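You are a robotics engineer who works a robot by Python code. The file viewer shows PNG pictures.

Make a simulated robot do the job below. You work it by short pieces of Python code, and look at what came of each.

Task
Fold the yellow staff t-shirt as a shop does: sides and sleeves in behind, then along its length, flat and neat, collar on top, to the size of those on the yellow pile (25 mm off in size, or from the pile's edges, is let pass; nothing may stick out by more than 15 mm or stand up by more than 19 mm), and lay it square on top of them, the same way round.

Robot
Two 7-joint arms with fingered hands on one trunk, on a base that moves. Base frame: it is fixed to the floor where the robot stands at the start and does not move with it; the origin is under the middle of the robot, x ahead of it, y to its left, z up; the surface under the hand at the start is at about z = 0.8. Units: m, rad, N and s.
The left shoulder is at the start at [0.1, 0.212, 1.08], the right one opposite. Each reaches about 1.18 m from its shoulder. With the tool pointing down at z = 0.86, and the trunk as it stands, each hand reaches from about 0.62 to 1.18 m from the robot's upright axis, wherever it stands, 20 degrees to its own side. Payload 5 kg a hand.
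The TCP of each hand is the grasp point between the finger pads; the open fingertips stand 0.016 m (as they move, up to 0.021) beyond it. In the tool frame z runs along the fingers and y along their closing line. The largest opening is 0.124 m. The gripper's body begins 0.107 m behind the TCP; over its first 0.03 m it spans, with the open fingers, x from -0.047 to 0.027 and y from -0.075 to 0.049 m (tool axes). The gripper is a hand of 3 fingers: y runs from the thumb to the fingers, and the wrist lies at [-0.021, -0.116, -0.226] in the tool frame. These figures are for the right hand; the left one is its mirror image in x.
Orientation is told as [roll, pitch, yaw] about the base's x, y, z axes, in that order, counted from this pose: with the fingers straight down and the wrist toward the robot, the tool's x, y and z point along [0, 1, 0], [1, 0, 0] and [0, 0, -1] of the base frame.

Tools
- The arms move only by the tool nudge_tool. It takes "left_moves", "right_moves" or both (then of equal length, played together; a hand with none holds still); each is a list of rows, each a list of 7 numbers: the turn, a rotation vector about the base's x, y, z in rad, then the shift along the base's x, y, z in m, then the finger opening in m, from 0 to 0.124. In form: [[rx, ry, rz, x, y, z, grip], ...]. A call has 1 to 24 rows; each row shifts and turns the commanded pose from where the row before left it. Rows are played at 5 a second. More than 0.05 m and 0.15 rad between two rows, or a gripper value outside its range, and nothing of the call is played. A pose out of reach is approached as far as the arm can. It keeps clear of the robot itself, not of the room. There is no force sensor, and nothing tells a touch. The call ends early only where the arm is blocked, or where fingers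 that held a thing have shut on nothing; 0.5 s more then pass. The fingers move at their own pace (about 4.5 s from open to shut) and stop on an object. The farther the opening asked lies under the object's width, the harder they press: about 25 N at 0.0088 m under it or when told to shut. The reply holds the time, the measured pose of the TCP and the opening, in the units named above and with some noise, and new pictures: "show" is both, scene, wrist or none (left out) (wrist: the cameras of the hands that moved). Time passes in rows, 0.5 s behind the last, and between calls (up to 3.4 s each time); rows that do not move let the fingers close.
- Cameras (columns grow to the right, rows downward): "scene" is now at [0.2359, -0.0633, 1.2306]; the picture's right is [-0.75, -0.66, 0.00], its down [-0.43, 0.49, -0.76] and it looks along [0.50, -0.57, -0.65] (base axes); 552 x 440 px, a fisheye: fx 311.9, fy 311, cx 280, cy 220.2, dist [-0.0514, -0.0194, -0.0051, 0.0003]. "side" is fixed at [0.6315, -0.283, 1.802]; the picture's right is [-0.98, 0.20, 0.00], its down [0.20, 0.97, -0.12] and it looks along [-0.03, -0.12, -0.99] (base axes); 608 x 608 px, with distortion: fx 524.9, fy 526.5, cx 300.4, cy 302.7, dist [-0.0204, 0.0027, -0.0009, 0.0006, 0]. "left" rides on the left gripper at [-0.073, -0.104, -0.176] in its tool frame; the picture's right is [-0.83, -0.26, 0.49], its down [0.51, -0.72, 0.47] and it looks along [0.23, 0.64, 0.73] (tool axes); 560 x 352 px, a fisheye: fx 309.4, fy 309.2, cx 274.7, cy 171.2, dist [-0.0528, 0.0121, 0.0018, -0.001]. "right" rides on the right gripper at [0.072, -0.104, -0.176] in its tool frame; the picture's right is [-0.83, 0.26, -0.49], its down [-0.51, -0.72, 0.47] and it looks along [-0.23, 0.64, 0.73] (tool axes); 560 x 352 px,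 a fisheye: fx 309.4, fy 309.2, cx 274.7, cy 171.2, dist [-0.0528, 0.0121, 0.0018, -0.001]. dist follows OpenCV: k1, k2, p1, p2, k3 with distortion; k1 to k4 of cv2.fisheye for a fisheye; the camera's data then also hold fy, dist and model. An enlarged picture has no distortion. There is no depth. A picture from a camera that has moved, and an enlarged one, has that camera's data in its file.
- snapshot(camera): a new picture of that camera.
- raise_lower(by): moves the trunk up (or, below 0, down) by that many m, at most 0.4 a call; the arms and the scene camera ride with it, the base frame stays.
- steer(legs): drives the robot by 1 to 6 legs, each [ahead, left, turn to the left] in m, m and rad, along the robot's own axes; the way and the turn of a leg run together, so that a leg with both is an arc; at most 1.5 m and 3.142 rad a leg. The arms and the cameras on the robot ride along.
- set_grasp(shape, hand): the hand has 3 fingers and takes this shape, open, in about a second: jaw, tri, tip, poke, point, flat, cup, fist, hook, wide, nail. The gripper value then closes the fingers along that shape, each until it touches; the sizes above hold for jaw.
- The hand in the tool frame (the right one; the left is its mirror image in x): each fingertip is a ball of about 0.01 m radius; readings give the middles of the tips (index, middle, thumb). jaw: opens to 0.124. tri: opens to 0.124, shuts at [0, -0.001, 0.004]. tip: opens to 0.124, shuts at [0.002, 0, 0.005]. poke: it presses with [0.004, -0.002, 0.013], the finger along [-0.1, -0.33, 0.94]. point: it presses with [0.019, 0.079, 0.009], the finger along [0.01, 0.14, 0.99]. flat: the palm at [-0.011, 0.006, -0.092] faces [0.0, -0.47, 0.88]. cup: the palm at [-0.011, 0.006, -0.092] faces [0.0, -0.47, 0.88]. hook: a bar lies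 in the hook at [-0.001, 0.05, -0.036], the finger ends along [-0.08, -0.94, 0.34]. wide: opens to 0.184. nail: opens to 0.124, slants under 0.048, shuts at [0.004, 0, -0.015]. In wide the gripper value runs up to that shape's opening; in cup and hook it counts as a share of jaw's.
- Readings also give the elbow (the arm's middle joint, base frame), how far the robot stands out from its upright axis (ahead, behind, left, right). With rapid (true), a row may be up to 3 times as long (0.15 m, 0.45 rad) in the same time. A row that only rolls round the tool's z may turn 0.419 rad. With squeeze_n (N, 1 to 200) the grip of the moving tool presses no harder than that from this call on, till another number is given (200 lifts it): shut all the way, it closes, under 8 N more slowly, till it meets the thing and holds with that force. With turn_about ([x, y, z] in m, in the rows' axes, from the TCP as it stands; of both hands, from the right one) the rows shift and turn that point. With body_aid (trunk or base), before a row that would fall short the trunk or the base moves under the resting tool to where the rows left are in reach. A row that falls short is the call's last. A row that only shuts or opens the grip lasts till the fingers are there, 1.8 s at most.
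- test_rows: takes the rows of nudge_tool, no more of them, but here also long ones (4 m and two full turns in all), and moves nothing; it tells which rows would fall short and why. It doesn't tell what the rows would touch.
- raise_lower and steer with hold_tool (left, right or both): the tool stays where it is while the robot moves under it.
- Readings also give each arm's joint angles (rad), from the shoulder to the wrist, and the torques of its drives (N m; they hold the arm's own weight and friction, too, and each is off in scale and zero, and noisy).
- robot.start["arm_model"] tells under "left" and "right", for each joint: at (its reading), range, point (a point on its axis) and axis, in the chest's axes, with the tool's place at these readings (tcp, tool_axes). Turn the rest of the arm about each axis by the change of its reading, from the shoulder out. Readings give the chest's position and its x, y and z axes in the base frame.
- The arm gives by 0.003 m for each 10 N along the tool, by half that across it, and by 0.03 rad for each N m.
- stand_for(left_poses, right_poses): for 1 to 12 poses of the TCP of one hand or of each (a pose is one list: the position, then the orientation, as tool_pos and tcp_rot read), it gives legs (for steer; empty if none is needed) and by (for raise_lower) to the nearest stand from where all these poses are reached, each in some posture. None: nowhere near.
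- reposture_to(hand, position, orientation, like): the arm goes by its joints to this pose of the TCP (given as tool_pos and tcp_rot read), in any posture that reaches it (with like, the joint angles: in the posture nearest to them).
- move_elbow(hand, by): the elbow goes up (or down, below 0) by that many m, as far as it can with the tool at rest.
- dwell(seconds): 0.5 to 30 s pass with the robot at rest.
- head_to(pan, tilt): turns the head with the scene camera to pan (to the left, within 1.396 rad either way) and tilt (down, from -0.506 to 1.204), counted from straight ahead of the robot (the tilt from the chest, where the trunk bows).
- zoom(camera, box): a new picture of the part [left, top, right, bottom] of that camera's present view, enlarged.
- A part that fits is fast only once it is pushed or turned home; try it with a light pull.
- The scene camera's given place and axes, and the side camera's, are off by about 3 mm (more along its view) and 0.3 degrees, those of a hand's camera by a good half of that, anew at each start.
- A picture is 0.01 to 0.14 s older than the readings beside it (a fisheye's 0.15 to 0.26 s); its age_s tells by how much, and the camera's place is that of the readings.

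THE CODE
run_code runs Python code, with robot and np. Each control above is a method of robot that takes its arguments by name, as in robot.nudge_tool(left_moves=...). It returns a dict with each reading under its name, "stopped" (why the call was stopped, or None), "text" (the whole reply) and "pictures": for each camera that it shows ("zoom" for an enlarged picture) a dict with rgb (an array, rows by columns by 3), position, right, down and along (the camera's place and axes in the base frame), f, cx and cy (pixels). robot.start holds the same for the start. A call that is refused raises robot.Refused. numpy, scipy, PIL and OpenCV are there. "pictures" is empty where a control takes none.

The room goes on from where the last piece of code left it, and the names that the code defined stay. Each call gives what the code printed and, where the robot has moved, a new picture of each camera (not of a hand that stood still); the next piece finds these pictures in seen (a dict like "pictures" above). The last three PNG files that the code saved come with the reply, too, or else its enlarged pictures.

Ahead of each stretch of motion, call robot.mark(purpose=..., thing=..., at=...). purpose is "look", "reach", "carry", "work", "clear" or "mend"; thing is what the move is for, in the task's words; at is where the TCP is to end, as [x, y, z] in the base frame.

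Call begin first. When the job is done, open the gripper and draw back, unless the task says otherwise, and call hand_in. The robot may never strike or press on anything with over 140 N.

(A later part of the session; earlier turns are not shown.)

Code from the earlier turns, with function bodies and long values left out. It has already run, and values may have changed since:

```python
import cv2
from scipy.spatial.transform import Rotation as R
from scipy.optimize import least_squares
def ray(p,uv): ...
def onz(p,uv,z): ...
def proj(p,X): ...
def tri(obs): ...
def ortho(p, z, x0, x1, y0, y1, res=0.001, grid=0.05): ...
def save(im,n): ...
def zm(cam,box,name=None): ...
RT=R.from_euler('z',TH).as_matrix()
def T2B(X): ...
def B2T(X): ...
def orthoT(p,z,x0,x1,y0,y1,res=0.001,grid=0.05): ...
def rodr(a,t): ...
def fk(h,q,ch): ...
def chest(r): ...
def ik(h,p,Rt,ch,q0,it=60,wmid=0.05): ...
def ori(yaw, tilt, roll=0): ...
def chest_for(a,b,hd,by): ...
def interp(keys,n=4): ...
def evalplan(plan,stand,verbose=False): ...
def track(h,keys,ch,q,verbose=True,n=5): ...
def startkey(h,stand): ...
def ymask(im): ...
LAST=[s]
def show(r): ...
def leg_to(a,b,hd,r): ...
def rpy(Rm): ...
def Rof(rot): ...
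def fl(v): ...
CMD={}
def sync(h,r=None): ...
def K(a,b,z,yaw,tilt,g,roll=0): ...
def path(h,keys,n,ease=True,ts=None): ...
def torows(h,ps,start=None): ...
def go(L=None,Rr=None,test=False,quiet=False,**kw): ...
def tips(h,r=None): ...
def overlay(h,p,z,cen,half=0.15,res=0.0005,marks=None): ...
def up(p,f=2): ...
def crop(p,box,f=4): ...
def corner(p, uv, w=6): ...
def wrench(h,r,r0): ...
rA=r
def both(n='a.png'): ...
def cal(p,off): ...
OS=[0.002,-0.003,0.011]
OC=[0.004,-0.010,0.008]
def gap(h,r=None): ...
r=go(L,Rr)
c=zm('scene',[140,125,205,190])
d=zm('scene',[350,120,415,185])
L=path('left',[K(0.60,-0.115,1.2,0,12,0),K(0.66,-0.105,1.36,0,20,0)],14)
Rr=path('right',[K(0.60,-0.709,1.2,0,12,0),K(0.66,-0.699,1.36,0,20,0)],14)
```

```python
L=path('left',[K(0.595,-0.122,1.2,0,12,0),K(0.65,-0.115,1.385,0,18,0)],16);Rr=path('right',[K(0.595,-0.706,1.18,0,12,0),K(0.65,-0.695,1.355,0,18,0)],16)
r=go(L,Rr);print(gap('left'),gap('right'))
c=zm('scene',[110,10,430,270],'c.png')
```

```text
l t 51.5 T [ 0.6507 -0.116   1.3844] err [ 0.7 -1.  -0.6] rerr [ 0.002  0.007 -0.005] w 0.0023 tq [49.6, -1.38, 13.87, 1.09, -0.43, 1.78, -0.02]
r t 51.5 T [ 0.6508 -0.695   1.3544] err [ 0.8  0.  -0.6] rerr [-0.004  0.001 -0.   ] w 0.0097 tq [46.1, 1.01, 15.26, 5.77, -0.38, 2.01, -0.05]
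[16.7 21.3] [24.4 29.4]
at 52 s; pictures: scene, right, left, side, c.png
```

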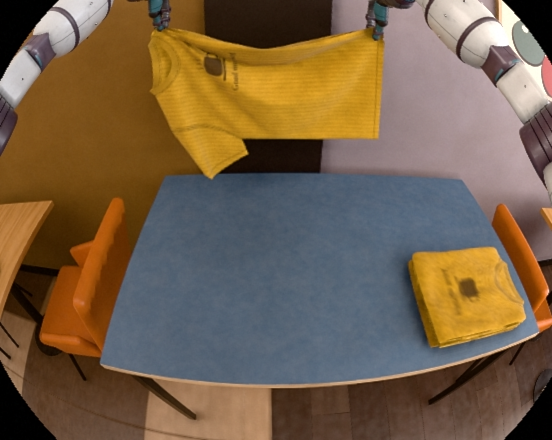

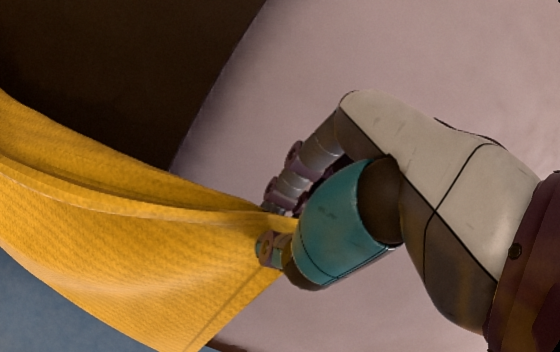

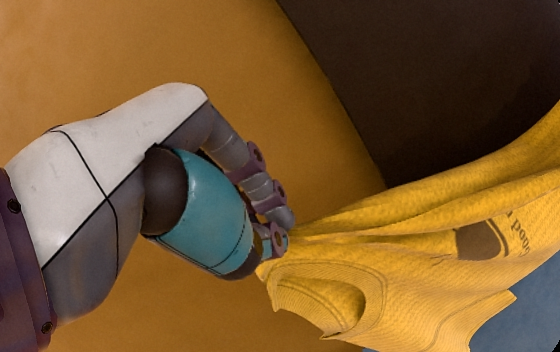

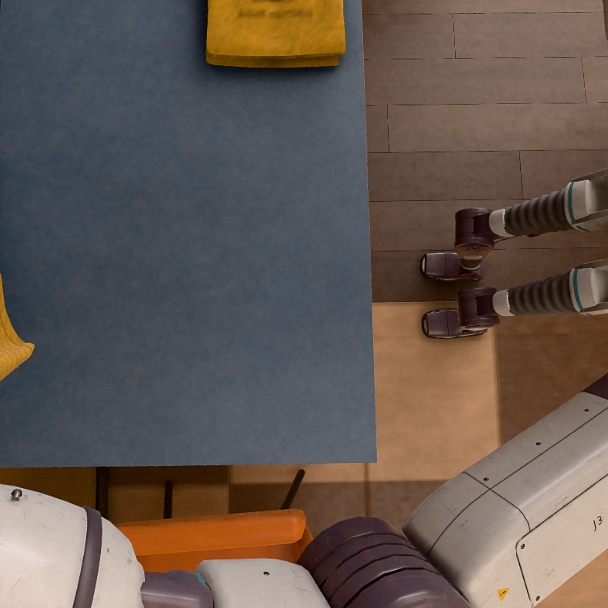

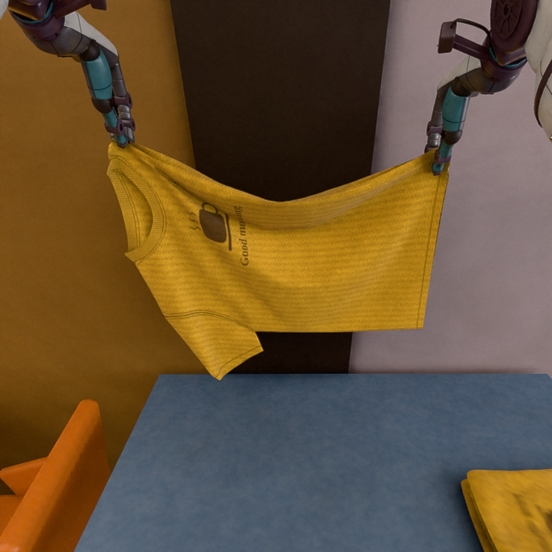

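```python
X,e=tri([(cal(seen['side'],OS),(34,347)),(cal(c,OC),(219,380))]);print(B2T(X),e)
kl=[K(0.655,-0.113,1.32,0,18,0),K(0.53,-0.111,1.235,0,20,0),K(0.31,-0.106,1.03,0,28,0),K(0.16,-0.102,0.885,0,34,0),K(0.085,-0.101,0.835,0,35,0)]
kr=[K(0.66,-0.696,1.29,0,18,0),K(0.535,-0.697,1.205,0,20,0),K(0.32,-0.699,1.005,0,28,0),K(0.18,-0.701,0.872,0,34,0),K(0.115,-0.702,0.835,0,35,0)]
ts=[0,0.11,0.29,0.63,0.87,1]
L=path('left',kl,24,ts=ts);Rr=path('right',kr,24,ts=ts)
t=go(L,Rr,test=True)
```

```text
[ 0.6198 -0.2237  0.8791] [array([-0.7, -1.1]), array([-0.8,  0.4])]
left 24 max step [0.046 0.023]
right 24 max step [0.046 0.023]
every row is in reach
left fingertips at the last pose, as now bent (base frame): [[0.597, -0.211, 0.836], [0.603, -0.186, 0.838], [0.587, -0.198, 0.831]]
right fingertips at the last pose, as now bent (base frame): [[0.523, -0.789, 0.84], [0.517, -0.813, 0.84], [0.501, -0.792, 0.829]]
at 52 s; pictures: scene, side
```

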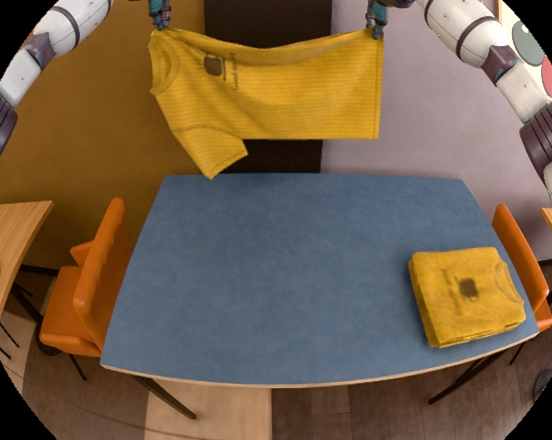

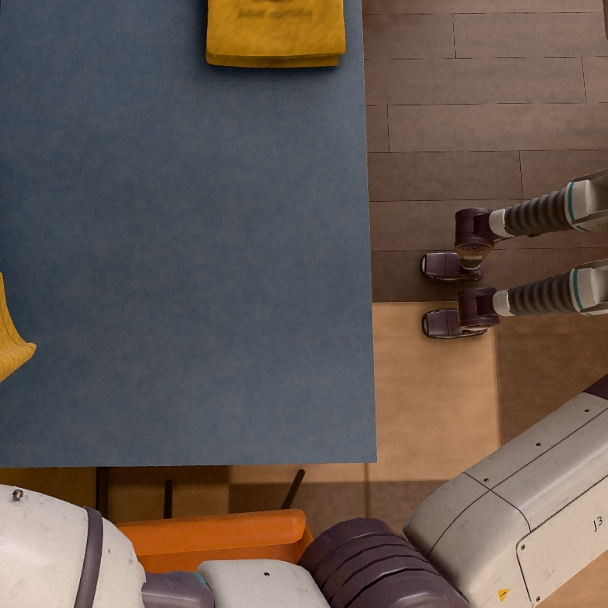

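```python
robot.mark(purpose='work',thing='yellow staff t-shirt: lay it face down with the first side folded in',at=fl(T2B([0.085,-0.101,0.835])))
ts=[0,0.17,0.45,1]
L=path('left',kl[:3],18,ts=ts);Rr=path('right',kr[:3],18,ts=ts)
r=go(L,Rr);print(gap('left'),gap('right'))
```

```text
l t 56.1 T [ 0.3096 -0.1068  1.0291] err [-0.4 -0.8 -0.9] rerr [ 0.     0.011 -0.001] w 0.0023 tq [22.16, 11.81, 18.33, 0.82, -1.25, 0.29, -0.05]
r t 56.1 T [ 0.3203 -0.6991  1.0045] err [ 0.3 -0.1 -0.5] rerr [ 0.003  0.002 -0.003] w 0.0094 tq [23.09, 15.08, 18.96, 5.64, -1.3, 0.74, -0.06]
[16.5 20.9] [24.4 29.4]
at 56 s; pictures: scene, right, left, side
```

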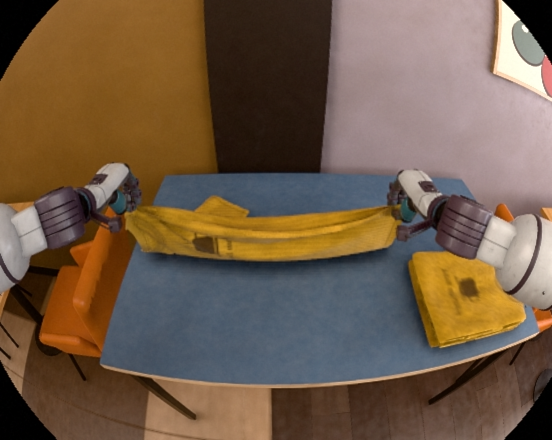

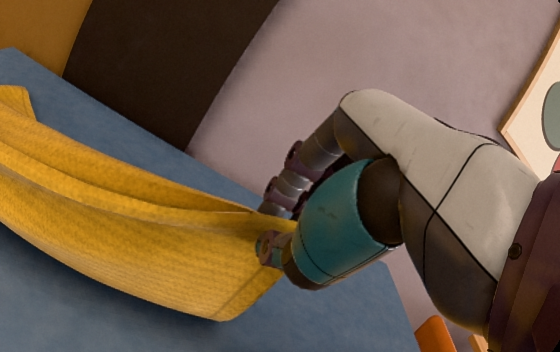

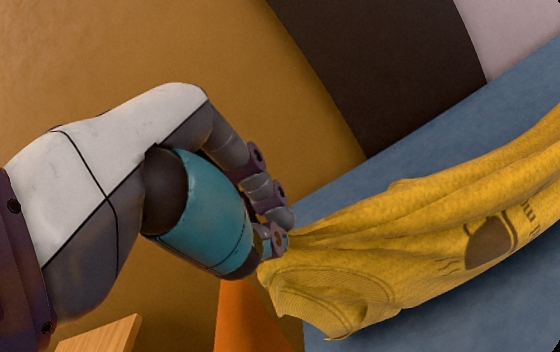

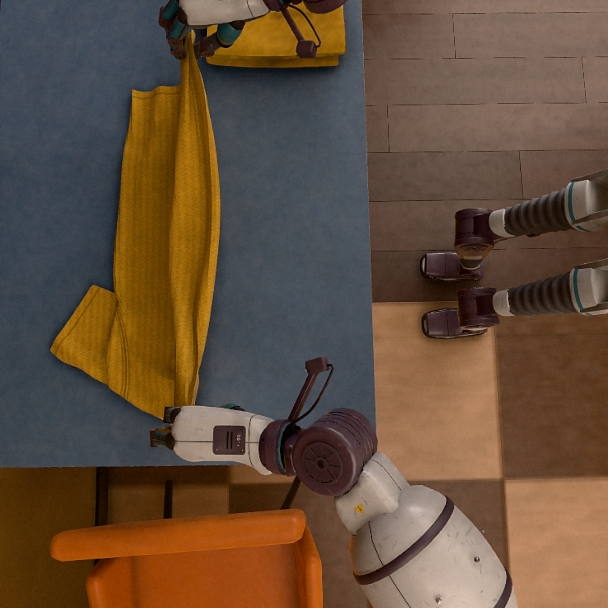

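```python
a=zm('side',[30,30,330,450],'a.png')
save(orthoT(cal(seen['side'],OS),0.806,-0.05,0.8,-0.95,0.05,0.001),'o.png')
```

```text
at 57 s; pictures: a.png, o.png
```

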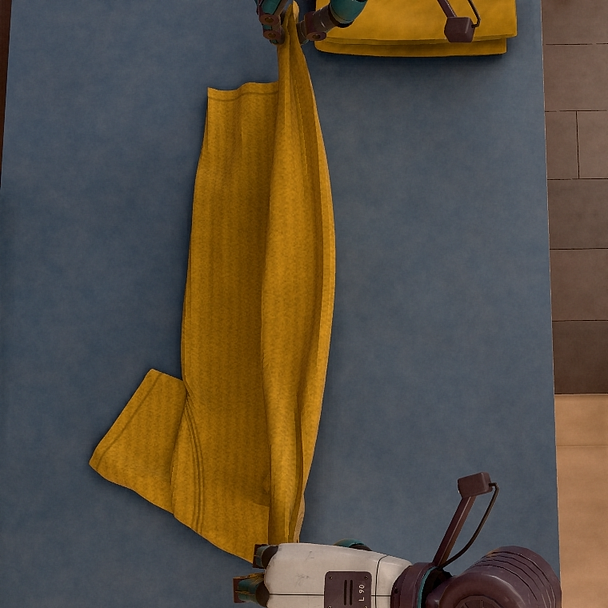

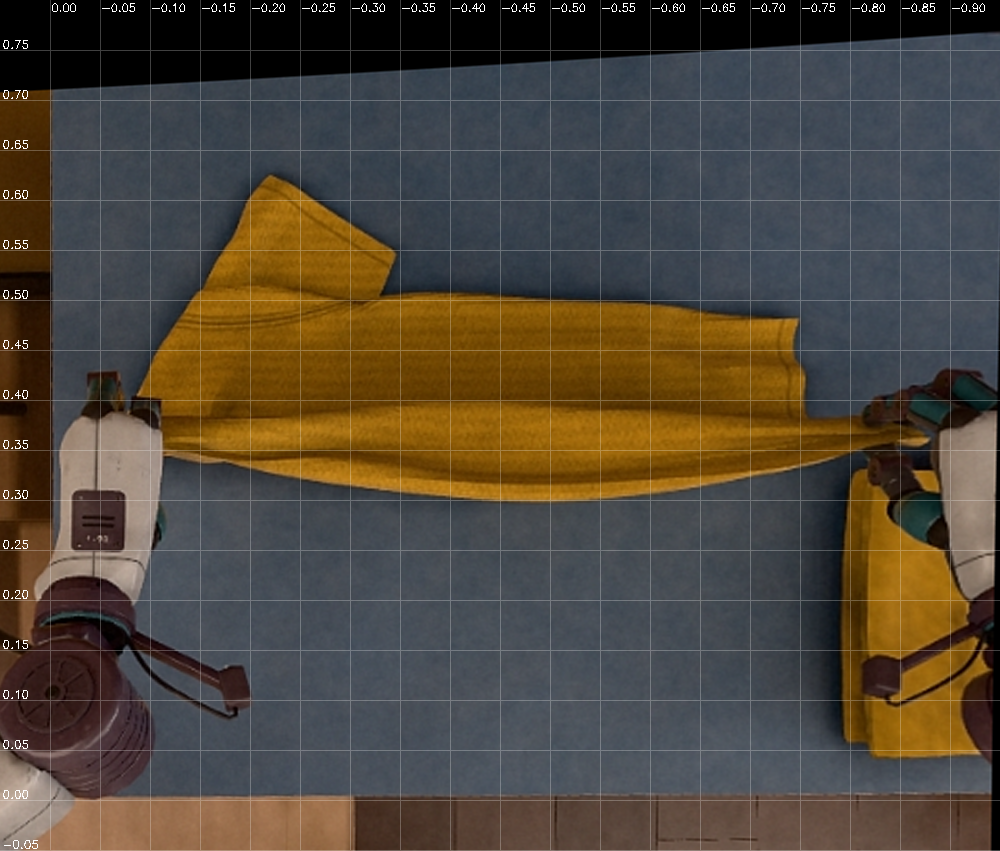

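```python
kl=[K(0.225,-0.103,0.995,0,31,0),K(0.135,-0.101,0.905,0,34,0),K(0.075,-0.100,0.835,0,35,0)]
kr=[K(0.24,-0.700,0.972,0,31,0),K(0.155,-0.702,0.89,0,34,0),K(0.105,-0.703,0.835,0,35,0)]
L=path('left',kl,14);Rr=path('right',kr,14)
r=go(L,Rr);print(gap('left'),gap('right'))
def top(n='o.png',z=0.808,box=(-0.05,0.8,-0.95,0.05),res=0.001):
    p=robot.zoom(camera='side',box=[0,20,460,480])['pictures']['zoom']
    im=orthoT(cal(p,OS),z,*box,res);save(im,n);return p
top();
```

```text
l t 60.3 T [ 0.0746 -0.1008  0.8346] err [-0.4 -0.8 -0.4] rerr [ 0.002  0.009 -0.005] w 0.0023 tq [8.2, 23.12, 8.86, 8.92, -1.22, -0.71, 0.01]
r t 60.3 T [ 0.1057 -0.7025  0.8348] err [ 0.7  0.5 -0.2] rerr [0.001 0.009 0.003] w 0.0094 tq [9.9, 24.93, 11.76, 12.56, -1.3, -0.24, -0.08]
[16.5 20.9] [24.7 29.9]
at 60 s; pictures: scene, right, left, side, o.png
```

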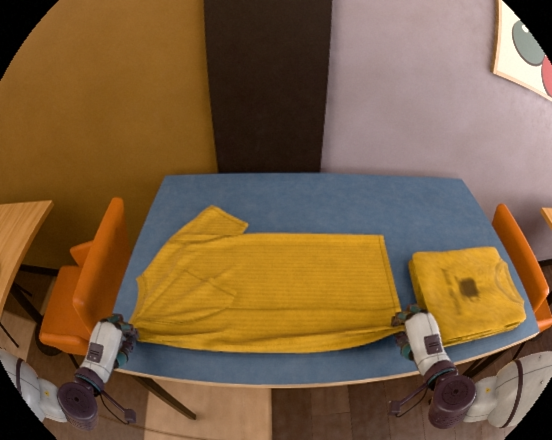

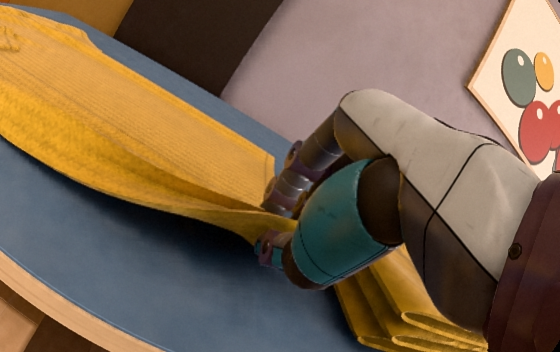

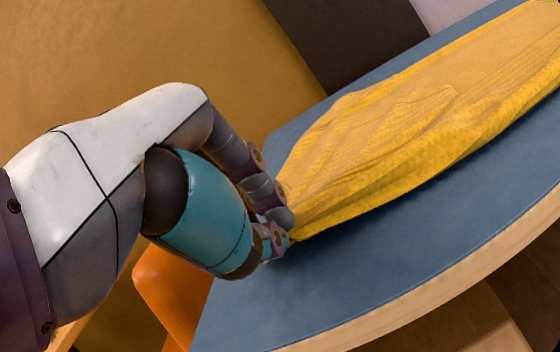

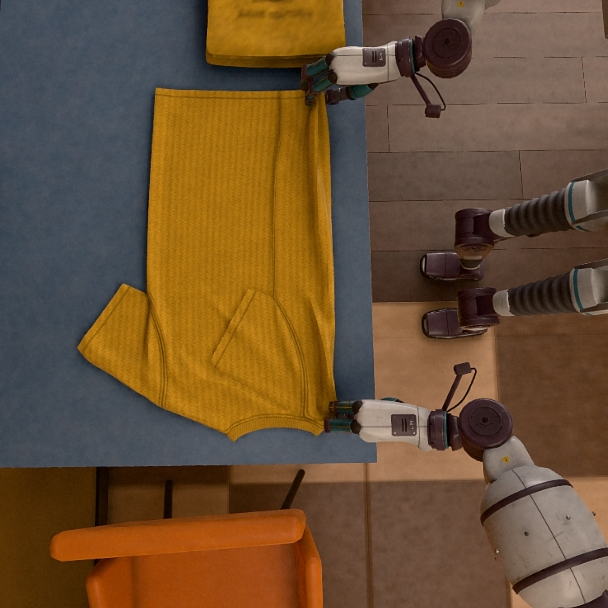

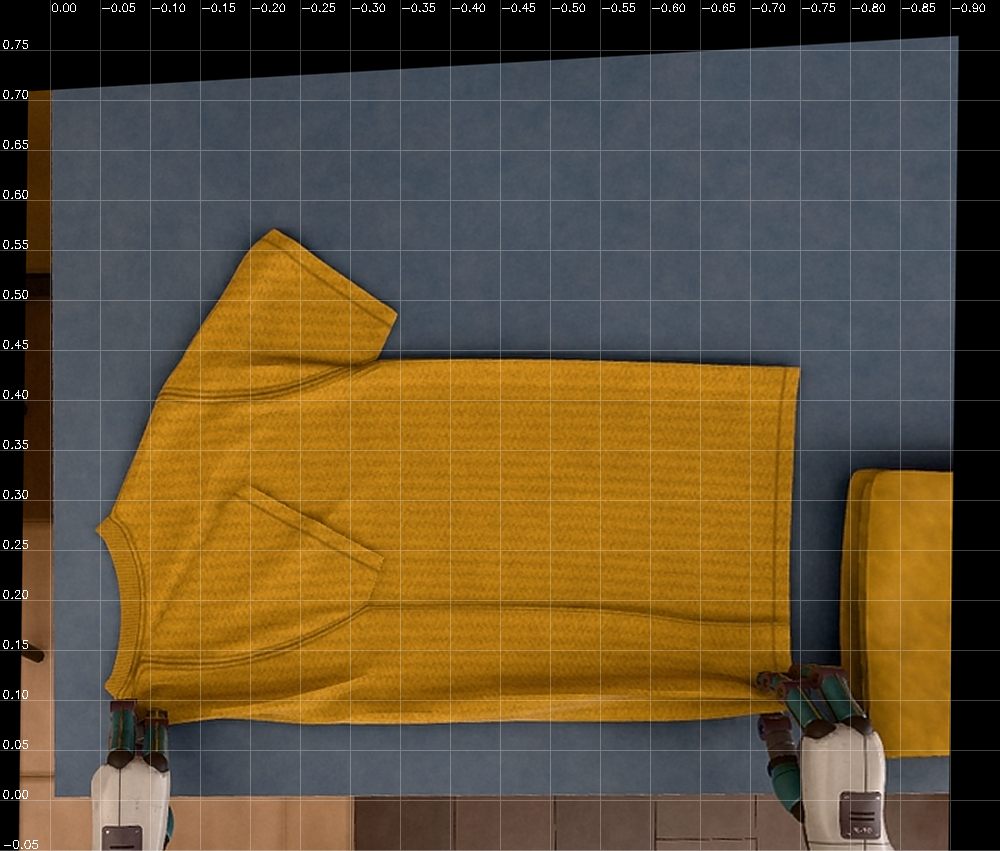

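```python
a=zm('right',[0,60,320,300],'a.png');b=zm('left',[250,70,530,290],'b.png')
c=zm('scene',[120,230,280,390]);d=zm('scene',[270,230,430,390]);save(np.hstack([c['rgb'],d['rgb']]),'c.png')
print(tips('left'),tips('right'),LAST[0]['left_joint angles'],LAST[0]['right_joint angles'])
```

```text
[[ 0.0833 -0.1104  0.836 ]
 [ 0.0846 -0.0849  0.8376]
 [ 0.0714 -0.0999  0.8315]] [[ 0.1207 -0.693   0.8397]
 [ 0.1205 -0.7192  0.8393]
 [ 0.0997 -0.7003  0.829 ]] [1.093, 1.48, -1.756, 2.423, -0.852, -1.143, 2.042] [0.85, 1.333, -1.405, 2.414, -0.724, -1.147, 1.855]
at 60 s; pictures: a.png, b.png, c.png
```

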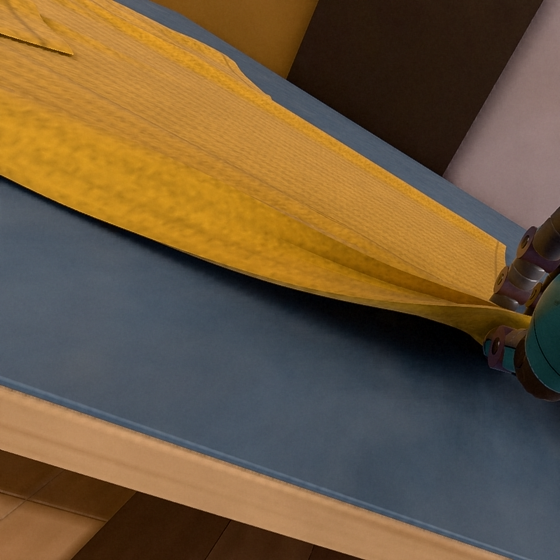

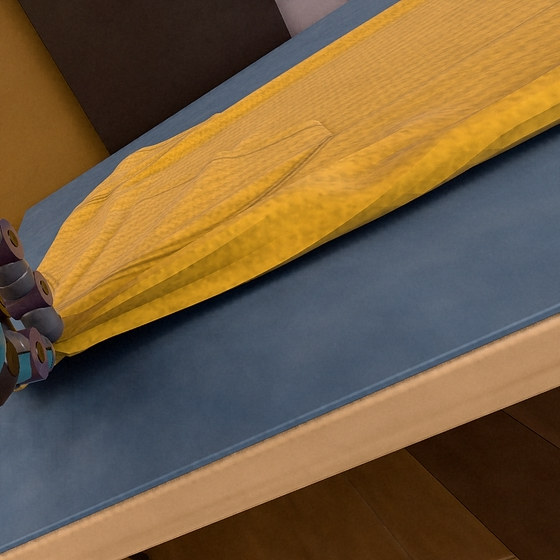

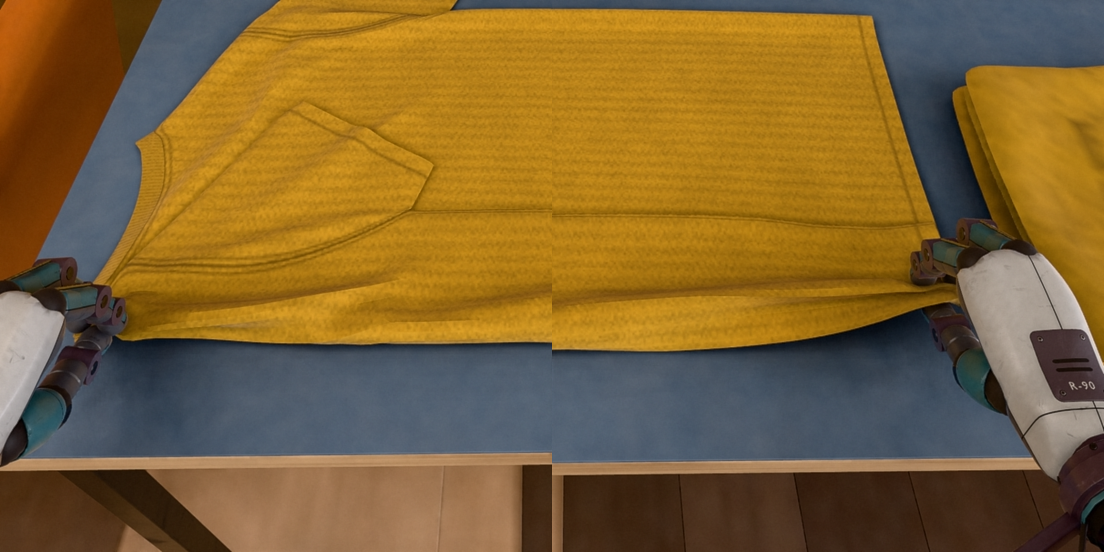

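```python
Lr=[K(0.071,-0.0995,0.829,0,35,0),K(0.068,-0.099,0.827,0,34,0),K(0.067,-0.099,0.828,0,33,0.012),K(0.066,-0.099,0.829,0,32,0.018),K(0.065,-0.099,0.830,0,31,0.024),K(0.062,-0.099,0.831,0,30,0.03),K(0.055,-0.098,0.831,0,28,0.036),K(0.045,-0.096,0.832,0,26,0.04),K(0.036,-0.094,0.836,0,23,0.044),K(0.03,-0.092,0.848,0,20,0.048),K(0.03,-0.092,0.87,0,15,0.052)]
Rq=[K(0.099,-0.7035,0.831,0,35,0),K(0.094,-0.704,0.829,0,34,0),K(0.093,-0.704,0.829,0,33,0.016),K(0.091,-0.704,0.830,0,32,0.022),K(0.088,-0.704,0.830,0,31,0.028),K(0.081,-0.704,0.831,0,30,0.034),K(0.068,-0.704,0.831,0,28,0.038),K(0.052,-0.704,0.832,0,26,0.042),K(0.036,-0.704,0.836,0,23,0.046),K(0.026,-0.704,0.848,0,20,0.05),K(0.024,-0.704,0.87,0,15,0.054)]
go(Lr,Rq,test=True);
```

```text
left 11 max step [0.022 0.087]
right 11 max step [0.022 0.087]
left hand would fall short: row 10, 11 (row 10: joint 4 at its end (1 is at the shoulder); short by 0.015 m and 0.052 rad; the last pose is in reach with the trunk moved by 0.05 m; with body_aid the robot looks for a place from which the rows are in reach)
right hand would fall short: row 9, 10, 11 (row 9: joint 4 at its end (1 is at the shoulder); short by 0.017 m and 0.052 rad; the last pose is in reach with the trunk moved by 0.05 m; with body_aid the robot looks for a place from which the rows are in reach)
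left fingertips at the last pose, as now bent (base frame): [[0.545, -0.191, 0.868], [0.551, -0.167, 0.87], [0.535, -0.179, 0.868]]
right fingertips at the last pose, as now bent (base frame): [[0.434, -0.774, 0.869], [0.428, -0.798, 0.87], [0.409, -0.776, 0.867]]
at 60 s; pictures: scene, side
```

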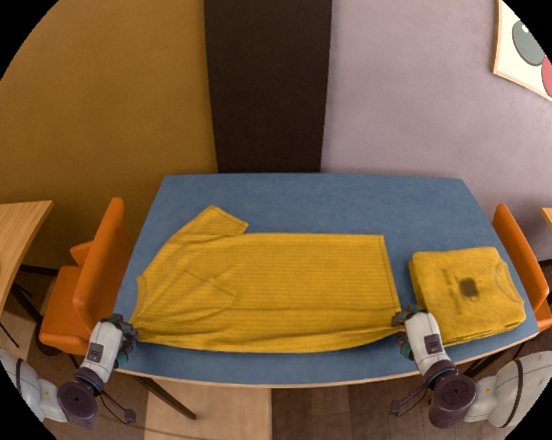

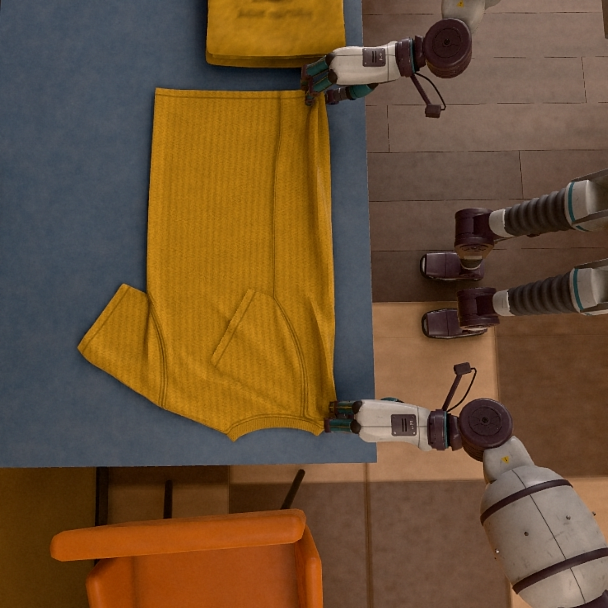

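```python
def bythumb(a,b,z,yaw,tilt,g,geff=None):
    ge=g if geff is None else geff
    off=RT.T@ori(yaw,tilt)@np.array([0,-(ge/2+0.0095),0.003])
    return K(a-off[0],b-off[1],z-off[2],yaw,tilt,g)
n=13;t=np.arange(1,n+1)/n
Lr=[K(0.072,-0.0995,0.830,0,35,0),K(0.069,-0.099,0.828,0,35,0)]+[bythumb(0.062-0.032*u**1.2,-0.099,0.821,0,35-13*u,0.008+0.062*u) for u in t]
Rq=[K(0.100,-0.7035,0.831,0,35,0),K(0.096,-0.704,0.829,0,35,0)]+[bythumb(0.088-0.056*u**1.2,-0.704,0.822,0,35-13*u,0.013+0.057*u) for u in t]
up_l=[Lr[-1]+[0.002,0,0.012,0,-1,0,0],Lr[-1]+[0.012,0,0.035,0,-3,0,0],Lr[-1]+[0.035,0,0.06,0,-5,0,0]]
up_r=[Rq[-1]+[0.002,0,0.012,0,-1,0,0],Rq[-1]+[0.012,0,0.035,0,-3,0,0],Rq[-1]+[0.035,0,0.06,0,-5,0,0]]
print(np.array(Rq)[[2,6,10,14]])
t_=go(Lr+up_l,Rq+up_r,test=True)
if 'every row' in t_['text']:
    robot.mark(purpose='clear',thing='yellow staff t-shirt: let go of the first side fold',at=fl(T2B(Lr[-1][:3])))
    r=go(Lr,Rq);top()
```

```text
[[ 0.0988 -0.704   0.8347  0.     34.      0.      0.0174]
 [ 0.0921 -0.704   0.8381  0.     30.      0.      0.0349]
 [ 0.0828 -0.704   0.8404  0.     26.      0.      0.0525]
 [ 0.0721 -0.704   0.8415  0.     22.      0.      0.07  ]]
left 18 max step [0.034 0.035]
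right 18 max step [0.034 0.035]
left hand would fall short: row 17 (row 17: joint 4 at its end (1 is at the shoulder); short by 0.017 m and 0.017 rad; the last pose is in reach with the trunk moved by 0.05 m; with body_aid the robot looks for a place from which the rows are in reach)
right hand would fall short: row 16, 17, 18 (row 16: joint 4 at its end (1 is at the shoulder); short by 0.013 m and 0.017 rad; the last pose is in reach with the trunk moved by 0.05 m; with body_aid the robot looks for a place from which the rows are in reach)
left fingertips at the last pose, as now bent (base frame): [[0.617, -0.212, 0.899], [0.624, -0.188, 0.9], [0.607, -0.2, 0.898]]
right fingertips at the last pose, as now bent (base frame): [[0.515, -0.789, 0.901], [0.51, -0.814, 0.902], [0.491, -0.792, 0.898]]
at 60 s; pictures: scene, side
```

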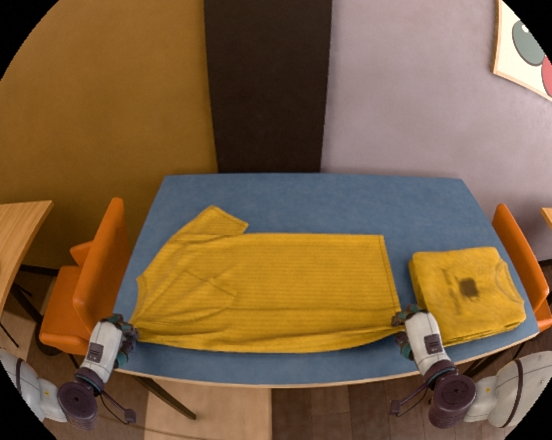

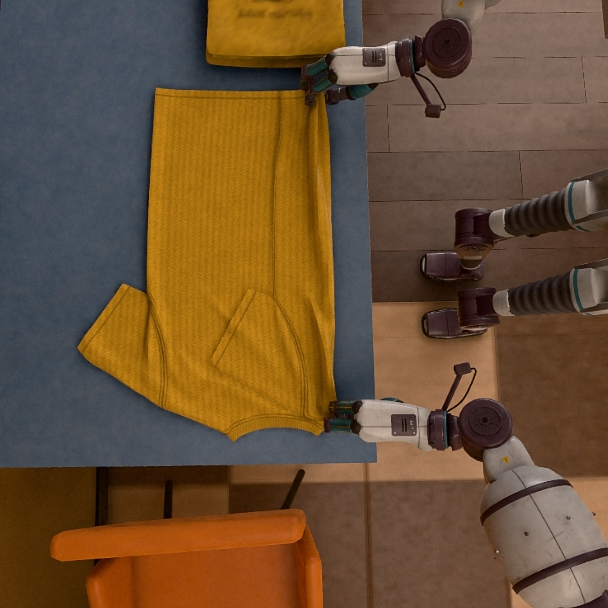

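```python
robot.mark(purpose='clear',thing='yellow staff t-shirt: let go of the first side fold',at=fl(T2B(Lr[-1][:3])))
r=go(Lr,Rq);print(tips('left'),tips('right'));top();both();
```

```text
l t 64.0 T [ 0.0702 -0.0995  0.8405] err [ 0.  -0.5  0. ] rerr [-0.002 -0.    -0.003] w 0.0667 tq [8.12, 21.85, 10.4, 7.66, -1.27, -0.27, 0.0]
r t 64.0 T [ 0.0742 -0.7042  0.8405] err [ 2.1 -0.2 -1. ] rerr [ 0.004 -0.     0.   ] w 0.0679 tq [8.67, 24.58, 11.54, 12.04, -1.3, 0.06, -0.07]
[[ 0.1122 -0.1085  0.8521]
 [ 0.1129 -0.0833  0.8524]
 [ 0.0302 -0.099   0.8196]] [[ 0.1182 -0.6953  0.8528]
 [ 0.117  -0.7204  0.8517]
 [ 0.0348 -0.704   0.8204]]
at 64 s; pictures: scene, right, left, side, o.png, a.png
```

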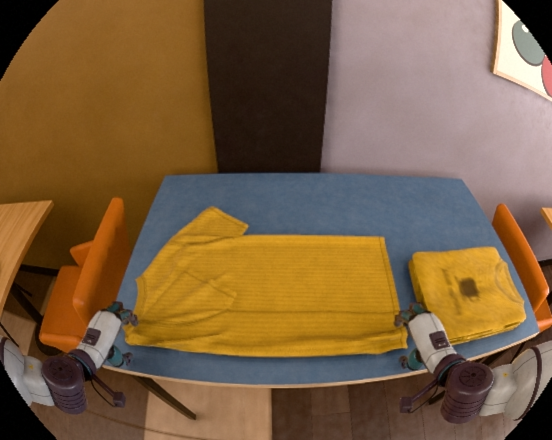

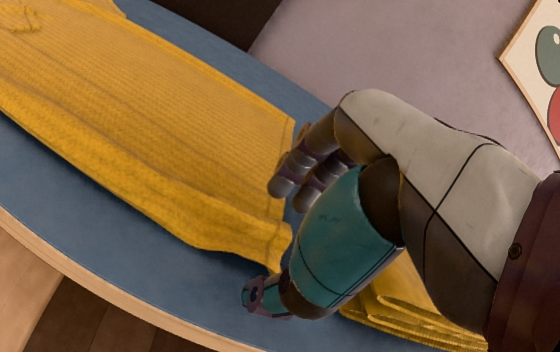

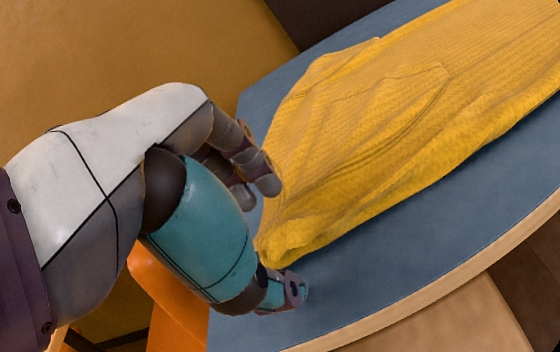

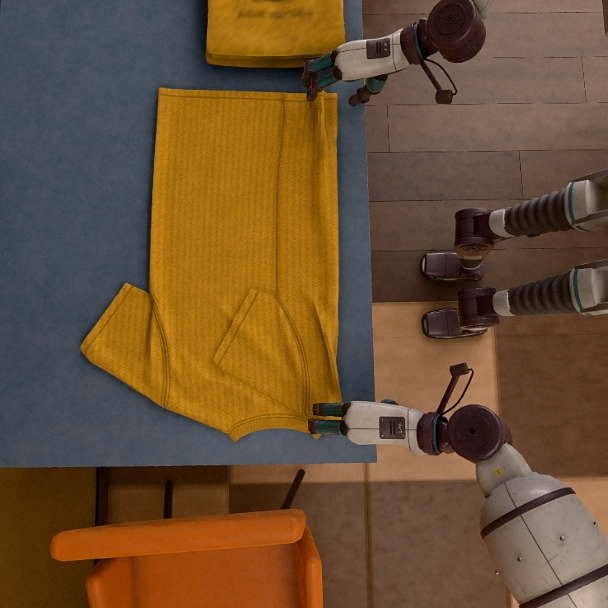

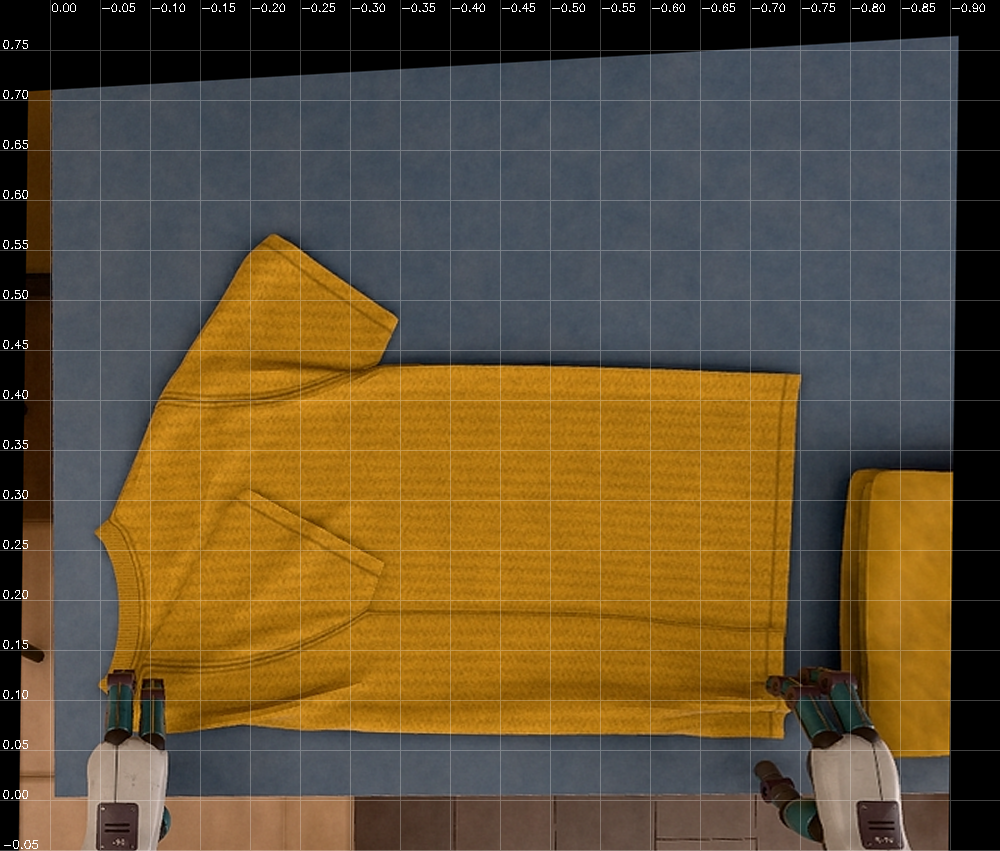

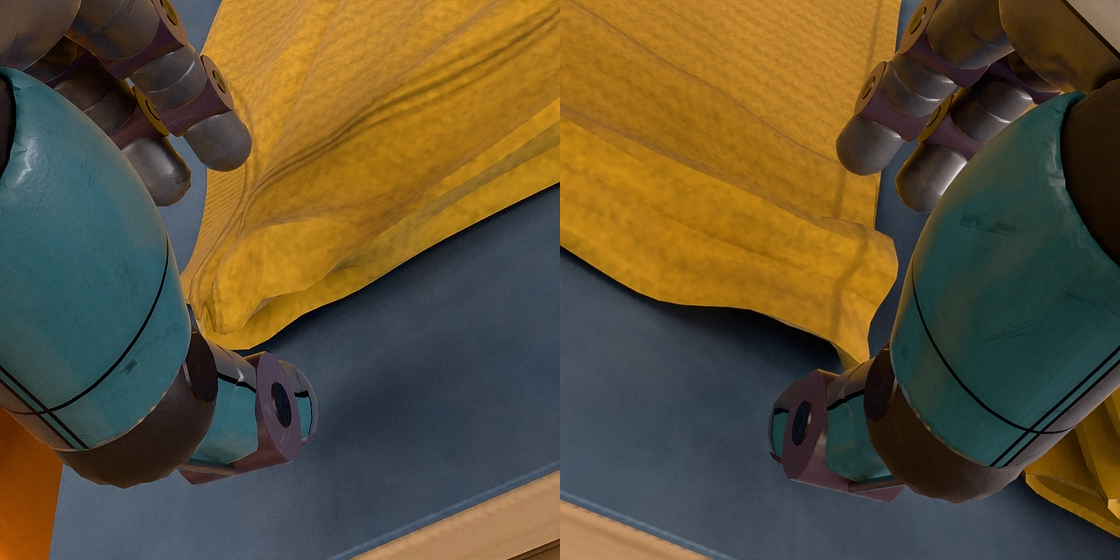

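```python
from scipy import ndimage as ndi
def zbox(cam_p,cam,box3,z=0.81,mg=6):
    a0,a1,b0,b1=box3
    pts=[[a,b,zz] for a in np.linspace(a0,a1,3) for b in np.linspace(b0,b1,3) for zz in(z-0.01,z+0.04)]
    uv=proj(cam_p,T2B(pts));H,W=cam_p['rgb'].shape[:2]
    bx=[max(0,uv[:,0].min()-mg),max(0,uv[:,1].min()-mg),min(W,uv[:,0].max()+mg),min(H,uv[:,1].max()+mg)]
    return zm(cam,bx)
def gray_o(p,z,box,res):
    q=dict(p);q['rgb']=np.log(p['rgb'].astype(np.float32)[...,:2].sum(2)+10)
    return orthoT(q,z,*box,res,grid=0)
def sweep(pa,pb,box,zs,res=0.001,win=5.0):
    out=[]
    for z in zs:
        A=gray_o(pa,z,box,res);B=gray_o(pb,z,box,res)
        A=cv2.GaussianBlur(A,(0,0),0.7)-cv2.GaussianBlur(A,(0,0),3);B=cv2.GaussianBlur(B,(0,0),0.7)-cv2.GaussianBlur(B,(0,0),3)
        A/=np.sqrt(cv2.GaussianBlur(A*A,(0,0),3)+1e-6);B/=np.sqrt(cv2.GaussianBlur(B*B,(0,0),3)+1e-6)
        g=lambda x:cv2.GaussianBlur(x,(0,0),win)
        out.append(g(A*B)/np.sqrt(g(A*A)*g(B*B)+1e-9))
    out=np.array(out);return out
box=(0.03,0.33,-0.55,-0.25)
ps=cal(zbox(seen['side'],'side',box),OS);pc=zbox(seen['scene'],'scene',box)
best=[]
zs=np.arange(0.79,0.845,0.001)
for db in np.arange(-0.016,0.0,0.002):
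    o=sweep(ps,cal(pc,[0.004,db,0.008]),box,zs);best.append((round(db,4),o.max(0)[30:-30,30:-30].mean(),np.median(zs[o.argmax(0)][30:100,30:-30])))
print(best)
save(np.hstack([orthoT(ps,0.808,*box,0.0005),orthoT(cal(pc,OC),0.808,*box,0.0005)]),'o.png')
```

```text
[(np.float64(-0.016), np.float32(0.45781645), np.float64(0.8270000000000001)), (np.float64(-0.014), np.float32(0.5769876), np.float64(0.8240000000000001)), (np.float64(-0.012), np.float32(0.5133788), np.float64(0.8250000000000001)), (np.float64(-0.01), np.float32(0.4487115), np.float64(0.8420000000000001)), (np.float64(-0.008), np.float32(0.81196094), np.float64(0.803)), (np.float64(-0.006), np.float32(0.7181611), np.float64(0.805)), (np.float64(-0.004), np.float32(0.43694696), np.float64(0.8420000000000001)), (np.float64(-0.002), np.float32(0.54569983), np.float64(0.8240000000000001))]
at 64 s; pictures: o.png
```

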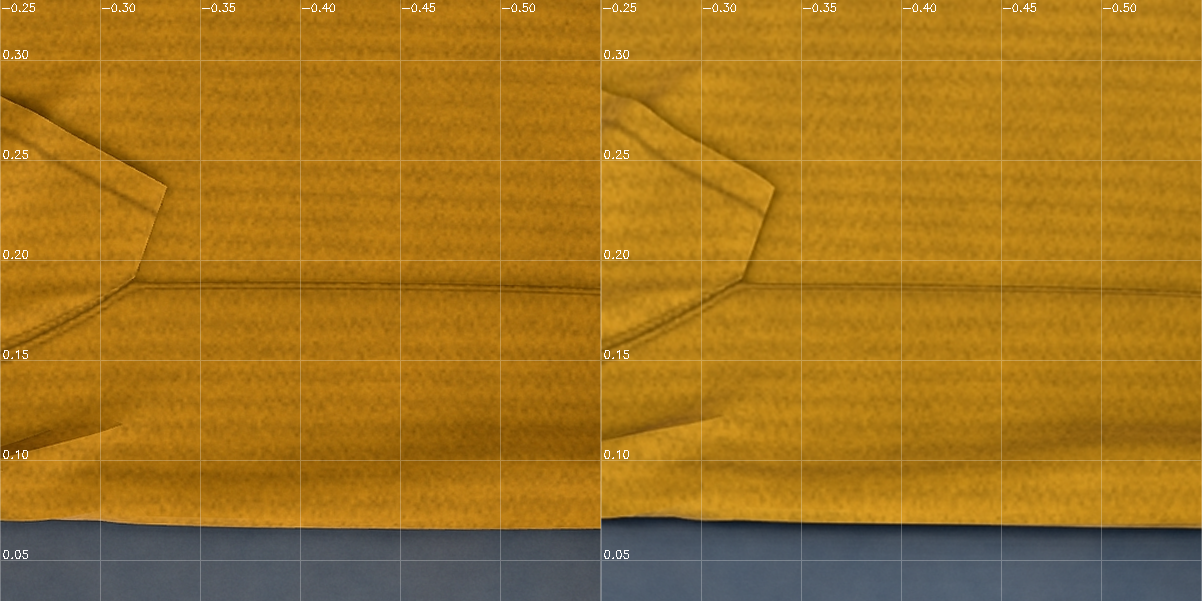

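```python
def cal6(p,x):
    q=dict(p);Rm=RT@R.from_rotvec(x[3:6]).as_matrix()@RT.T
    q['position']=np.array(p['position'])+RT@np.array(x[:3])
    for k in('right','down','along'): q[k]=Rm@np.array(p[k])
    return q
def hp(A):
    A=cv2.GaussianBlur(A,(0,0),0.7)-cv2.GaussianBlur(A,(0,0),4);return (A/np.sqrt(cv2.GaussianBlur(A*A,(0,0),4)+1e-6)).astype(np.float32)
def matches(pa,pb,pbraw,box,z,pts,w=22,sr=9,res=0.001):
    A=hp(gray_o(pa,z,box,res));B=hp(gray_o(pb,z,box,res));out=[]
    for (a_,b_) in pts:
        i=int(round((box[1]-a_)/res));j=int(round((box[3]-b_)/res))
        if min(i,j)<w+sr or i+w+sr>=A.shape[0] or j+w+sr>=A.shape[1]: continue
        m=cv2.matchTemplate(B[i-w-sr:i+w+sr+1,j-w-sr:j+w+sr+1],A[i-w:i+w+1,j-w:j+w+1],cv2.TM_CCOEFF_NORMED)
        k=np.unravel_index(m.argmax(),m.shape)
        if m.max()<0.5 or min(k)==0 or max(k)==2*sr: continue
        sp=lambda l,c,r_:0.5*(l-r_)/(l-2*c+r_)
        di=k[0]-sr+sp(m[k[0]-1,k[1]],m[k],m[k[0]+1,k[1]]);dj=k[1]-sr+sp(m[k[0],k[1]-1],m[k],m[k[0],k[1]+1])
        Xa=[box[1]-i*res,box[3]-j*res,z];Xb=[box[1]-(i+di)*res,box[3]-(j+dj)*res,z]
        out.append((pa,proj(pa,T2B(Xa))[0],pbraw,proj(pb,T2B(Xb))[0],np.array(Xa),m.max()))
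    return out
XC=np.array([0.004,-0.0075,0.008,0,0,0])
TILES=[(0.02,0.32,-0.32,0.0),(0.02,0.32,-0.56,-0.24),(0.02,0.32,-0.80,-0.48),(0.28,0.60,-0.36,-0.04),(0.28,0.60,-0.58,-0.26),(0.28,0.60,-0.80,-0.48)]
def grab(tiles):
    sS=robot.snapshot(camera='side')['pictures']['side'];sC=robot.snapshot(camera='scene')['pictures']['scene']
    return [(bx,cal(zbox(sS,'side',bx),OS),zbox(sC,'scene',bx)) for bx in tiles]
G=grab(TILES);M=[]
for bx,pa,pb in G:
    pts=[(a_,b_) for a_ in np.arange(bx[0]+0.035,bx[1]-0.03,0.025) for b_ in np.arange(bx[2]+0.035,bx[3]-0.03,0.025)]
    M+=matches(pa,cal6(pb,XC),pb,bx,0.807,pts)
def isflat(X): return (0.22<X[0]<0.40 and -0.70<X[1]<-0.38)
def resid(x,M,flat):
    o=[]
    for pa,ua,pb,ub,Xa,sc_ in M:
        q=cal6(pb,x);d1=ray(pa,ua)[0];d2=ray(q,ub)[0];n=np.cross(d1,d2);n/=np.linalg.norm(n)
        o.append(n@(q['position']-pa['position'])*1000)
        if flat(Xa): o.append(0.5*(tri([(pa,ua),(q,ub)])[0][2]-0.806)*1000)
    return np.r_[o,(x[:3]-XC[:3])/0.02,x[3:]/0.02]
sol=least_squares(resid,XC,args=(M[::2],isflat),loss='soft_l1',f_scale=0.3,x_scale=0.01);print(len(M),sol.x,np.median(np.abs(sol.fun)));XC=sol.x
import matplotlib
def hmap(G,XC,full=(0.02,0.60,-0.80,0.0),zs=np.arange(0.798,0.850,0.001),z0=0.803,vmax=0.03,win=4.0,n='h.png'):
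    res=0.001;H=np.full((int(round((full[1]-full[0])/res))+2,int(round((full[3]-full[2])/res))+2),np.nan);Q=np.zeros_like(H)
    for bx,pa,pb in G:
        o=sweep(pa,cal6(pb,XC),bx,zs,win=win);k=o.argmax(0);h=zs[k];q=o.max(0)
        i=int(round((full[1]-bx[1])/res));j=int(round((full[3]-bx[3])/res))
        sl=(slice(i,i+h.shape[0]),slice(j,j+h.shape[1]));m=q>Q[sl];H[sl][m]=h[m];Q[sl][m]=q[m]
    H[Q<0.55]=np.nan
    im=(matplotlib.colormaps['turbo'](np.clip((H-z0)/vmax,0,1))[...,:3]*255).astype(np.uint8)
    im=cv2.resize(im,None,fx=1.4,fy=1.4,interpolation=cv2.INTER_NEAREST)
    for gx in np.arange(np.ceil(full[0]/0.05)*0.05,full[1],0.05): cv2.putText(im,'-%.2f'%gx,(0,int((full[1]-gx)*1400)+4),0,0.4,(255,255,255),1)
    for gy in np.arange(np.ceil(full[2]/0.05)*0.05,full[3],0.05): cv2.putText(im,'|%.2f'%gy,(int((full[3]-gy)*1400),12),0,0.4,(255,255,255),1)
    bar=(matplotlib.colormaps['turbo'](np.linspace(0,1,im.shape[1]))[None,:,:3]*255).astype(np.uint8).repeat(20,0).copy()
    for v in np.arange(0,vmax,0.005): cv2.putText(bar,'|%d'%round(v*1000),(int(v/vmax*im.shape[1]),15),0,0.5,(255,255,255),1)
    save(np.vstack([im,bar]),n);return H
H=hmap(G,XC)
```

```text
465 [ 0.0017 -0.0045  0.0062 -0.0051 -0.0051  0.0028] 0.10039571933762734
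Traceback (most recent call last):
  File "code41", line 40, in <module>
    import matplotlib
ModuleNotFoundError: No module named 'matplotlib'
at 64 s; pictures: 107_zoom.png, 108_zoom.png, 109_zoom.png
```

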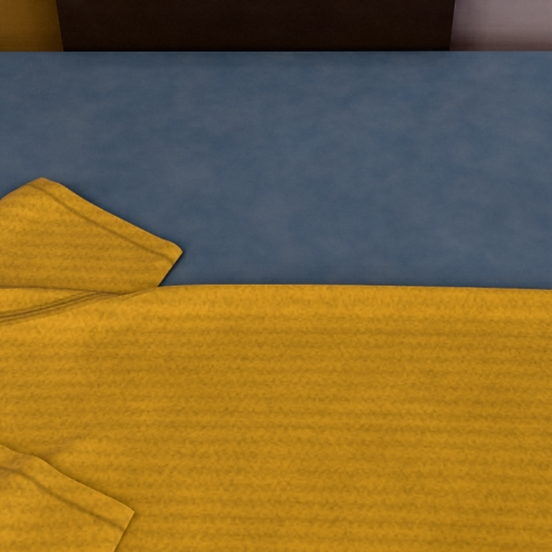

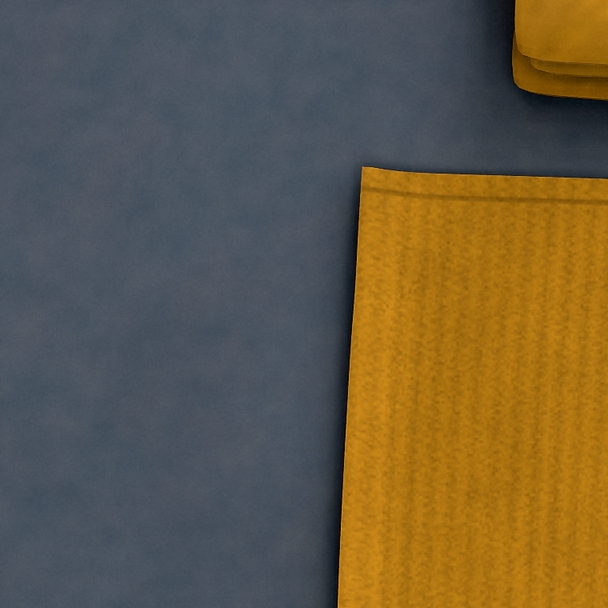

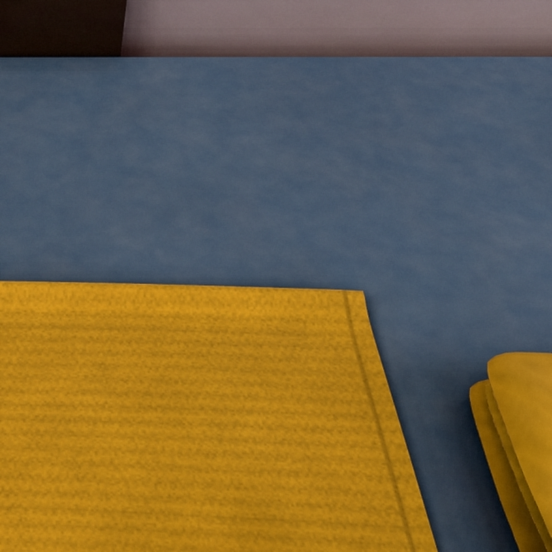

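```python
def turbo(x): return cv2.applyColorMap((np.clip(np.nan_to_num(x),0,1)*255).astype(np.uint8),cv2.COLORMAP_TURBO)[...,::-1].copy()
def hmap(G,XC,full=(0.02,0.60,-0.80,0.0),zs=np.arange(0.798,0.850,0.001),z0=0.802,vmax=0.03,win=4.0,n='h.png',qmin=0.55,sc=1.4):
    res=0.001;H=np.full((int(round((full[1]-full[0])/res))+2,int(round((full[3]-full[2])/res))+2),np.nan);Q=np.zeros_like(H)
    for bx,pa,pb in G:
        o=sweep(pa,cal6(pb,XC),bx,zs,win=win);k=o.argmax(0);h=zs[k];q=o.max(0)
        i=int(round((full[1]-bx[1])/res));j=int(round((full[3]-bx[3])/res))
        sl=(slice(i,i+h.shape[0]),slice(j,j+h.shape[1]));m=q>Q[sl];H[sl][m]=h[m];Q[sl][m]=q[m]
    H[Q<qmin]=np.nan
    im=turbo((H-z0)/vmax);im[np.isnan(H)]=0
    im=cv2.resize(im,None,fx=sc,fy=sc,interpolation=cv2.INTER_NEAREST)
    for gx in np.arange(np.ceil(full[0]/0.05)*0.05,full[1],0.05): cv2.putText(im,'_%.2f'%gx,(0,int((full[1]-gx)*1000*sc)),0,0.4,(255,255,255),1)
    for gy in np.arange(np.ceil(full[2]/0.05)*0.05,full[3],0.05): cv2.putText(im,'|%.2f'%gy,(int((full[3]-gy)*1000*sc),12),0,0.4,(255,255,255),1)
    bar=turbo(np.linspace(0,1,im.shape[1])[None].repeat(20,0))
    for v in np.arange(0,vmax,0.005): cv2.putText(bar,'|%d'%round(v*1000),(int(v/vmax*im.shape[1]),15),0,0.5,(255,255,255),1)
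    save(np.vstack([im,bar]),n);return H
H=hmap(G,XC)
for b_ in(-0.13,-0.2,-0.3,-0.4,-0.5,-0.6,-0.69):
    j=int(-b_*1000);print(b_,np.round((H[[int((0.6-a_)*1000) for a_ in np.arange(0.07,0.22,0.01)],j]-0.802)*1000))
```

```text
-0.13 [16. 18. 17. 14. 15. 17. 17. 15. 13. 11. 10. 10. 10.  9.  7.]
-0.2 [ 2. 24. 21. nan  9.  9.  9. 11. 15. 14. 10. 10. 13. 14. 13.]
-0.3 [ 7. 18. 17. 14. 16. 16. 10.  9.  9.  9.  8.  9.  9.  8.  8.]
-0.4 [11. 18. 16. 12. 10.  9.  8.  8.  8.  8.  8.  7.  5.  4.  4.]
-0.5 [11. 18. 20. 20. 15. 10.  9.  8.  8.  9.  9.  7.  5.  4.  4.]
-0.6 [ 9. 20. 24. nan 12.  9.  8.  8.  8.  9.  8.  6.  4.  4.  4.]
-0.69 [16. 16. 16. 28. nan  9.  8.  8.  8.  8.  7.  4.  4.  4.  4.]
at 64 s; pictures: h.png
```

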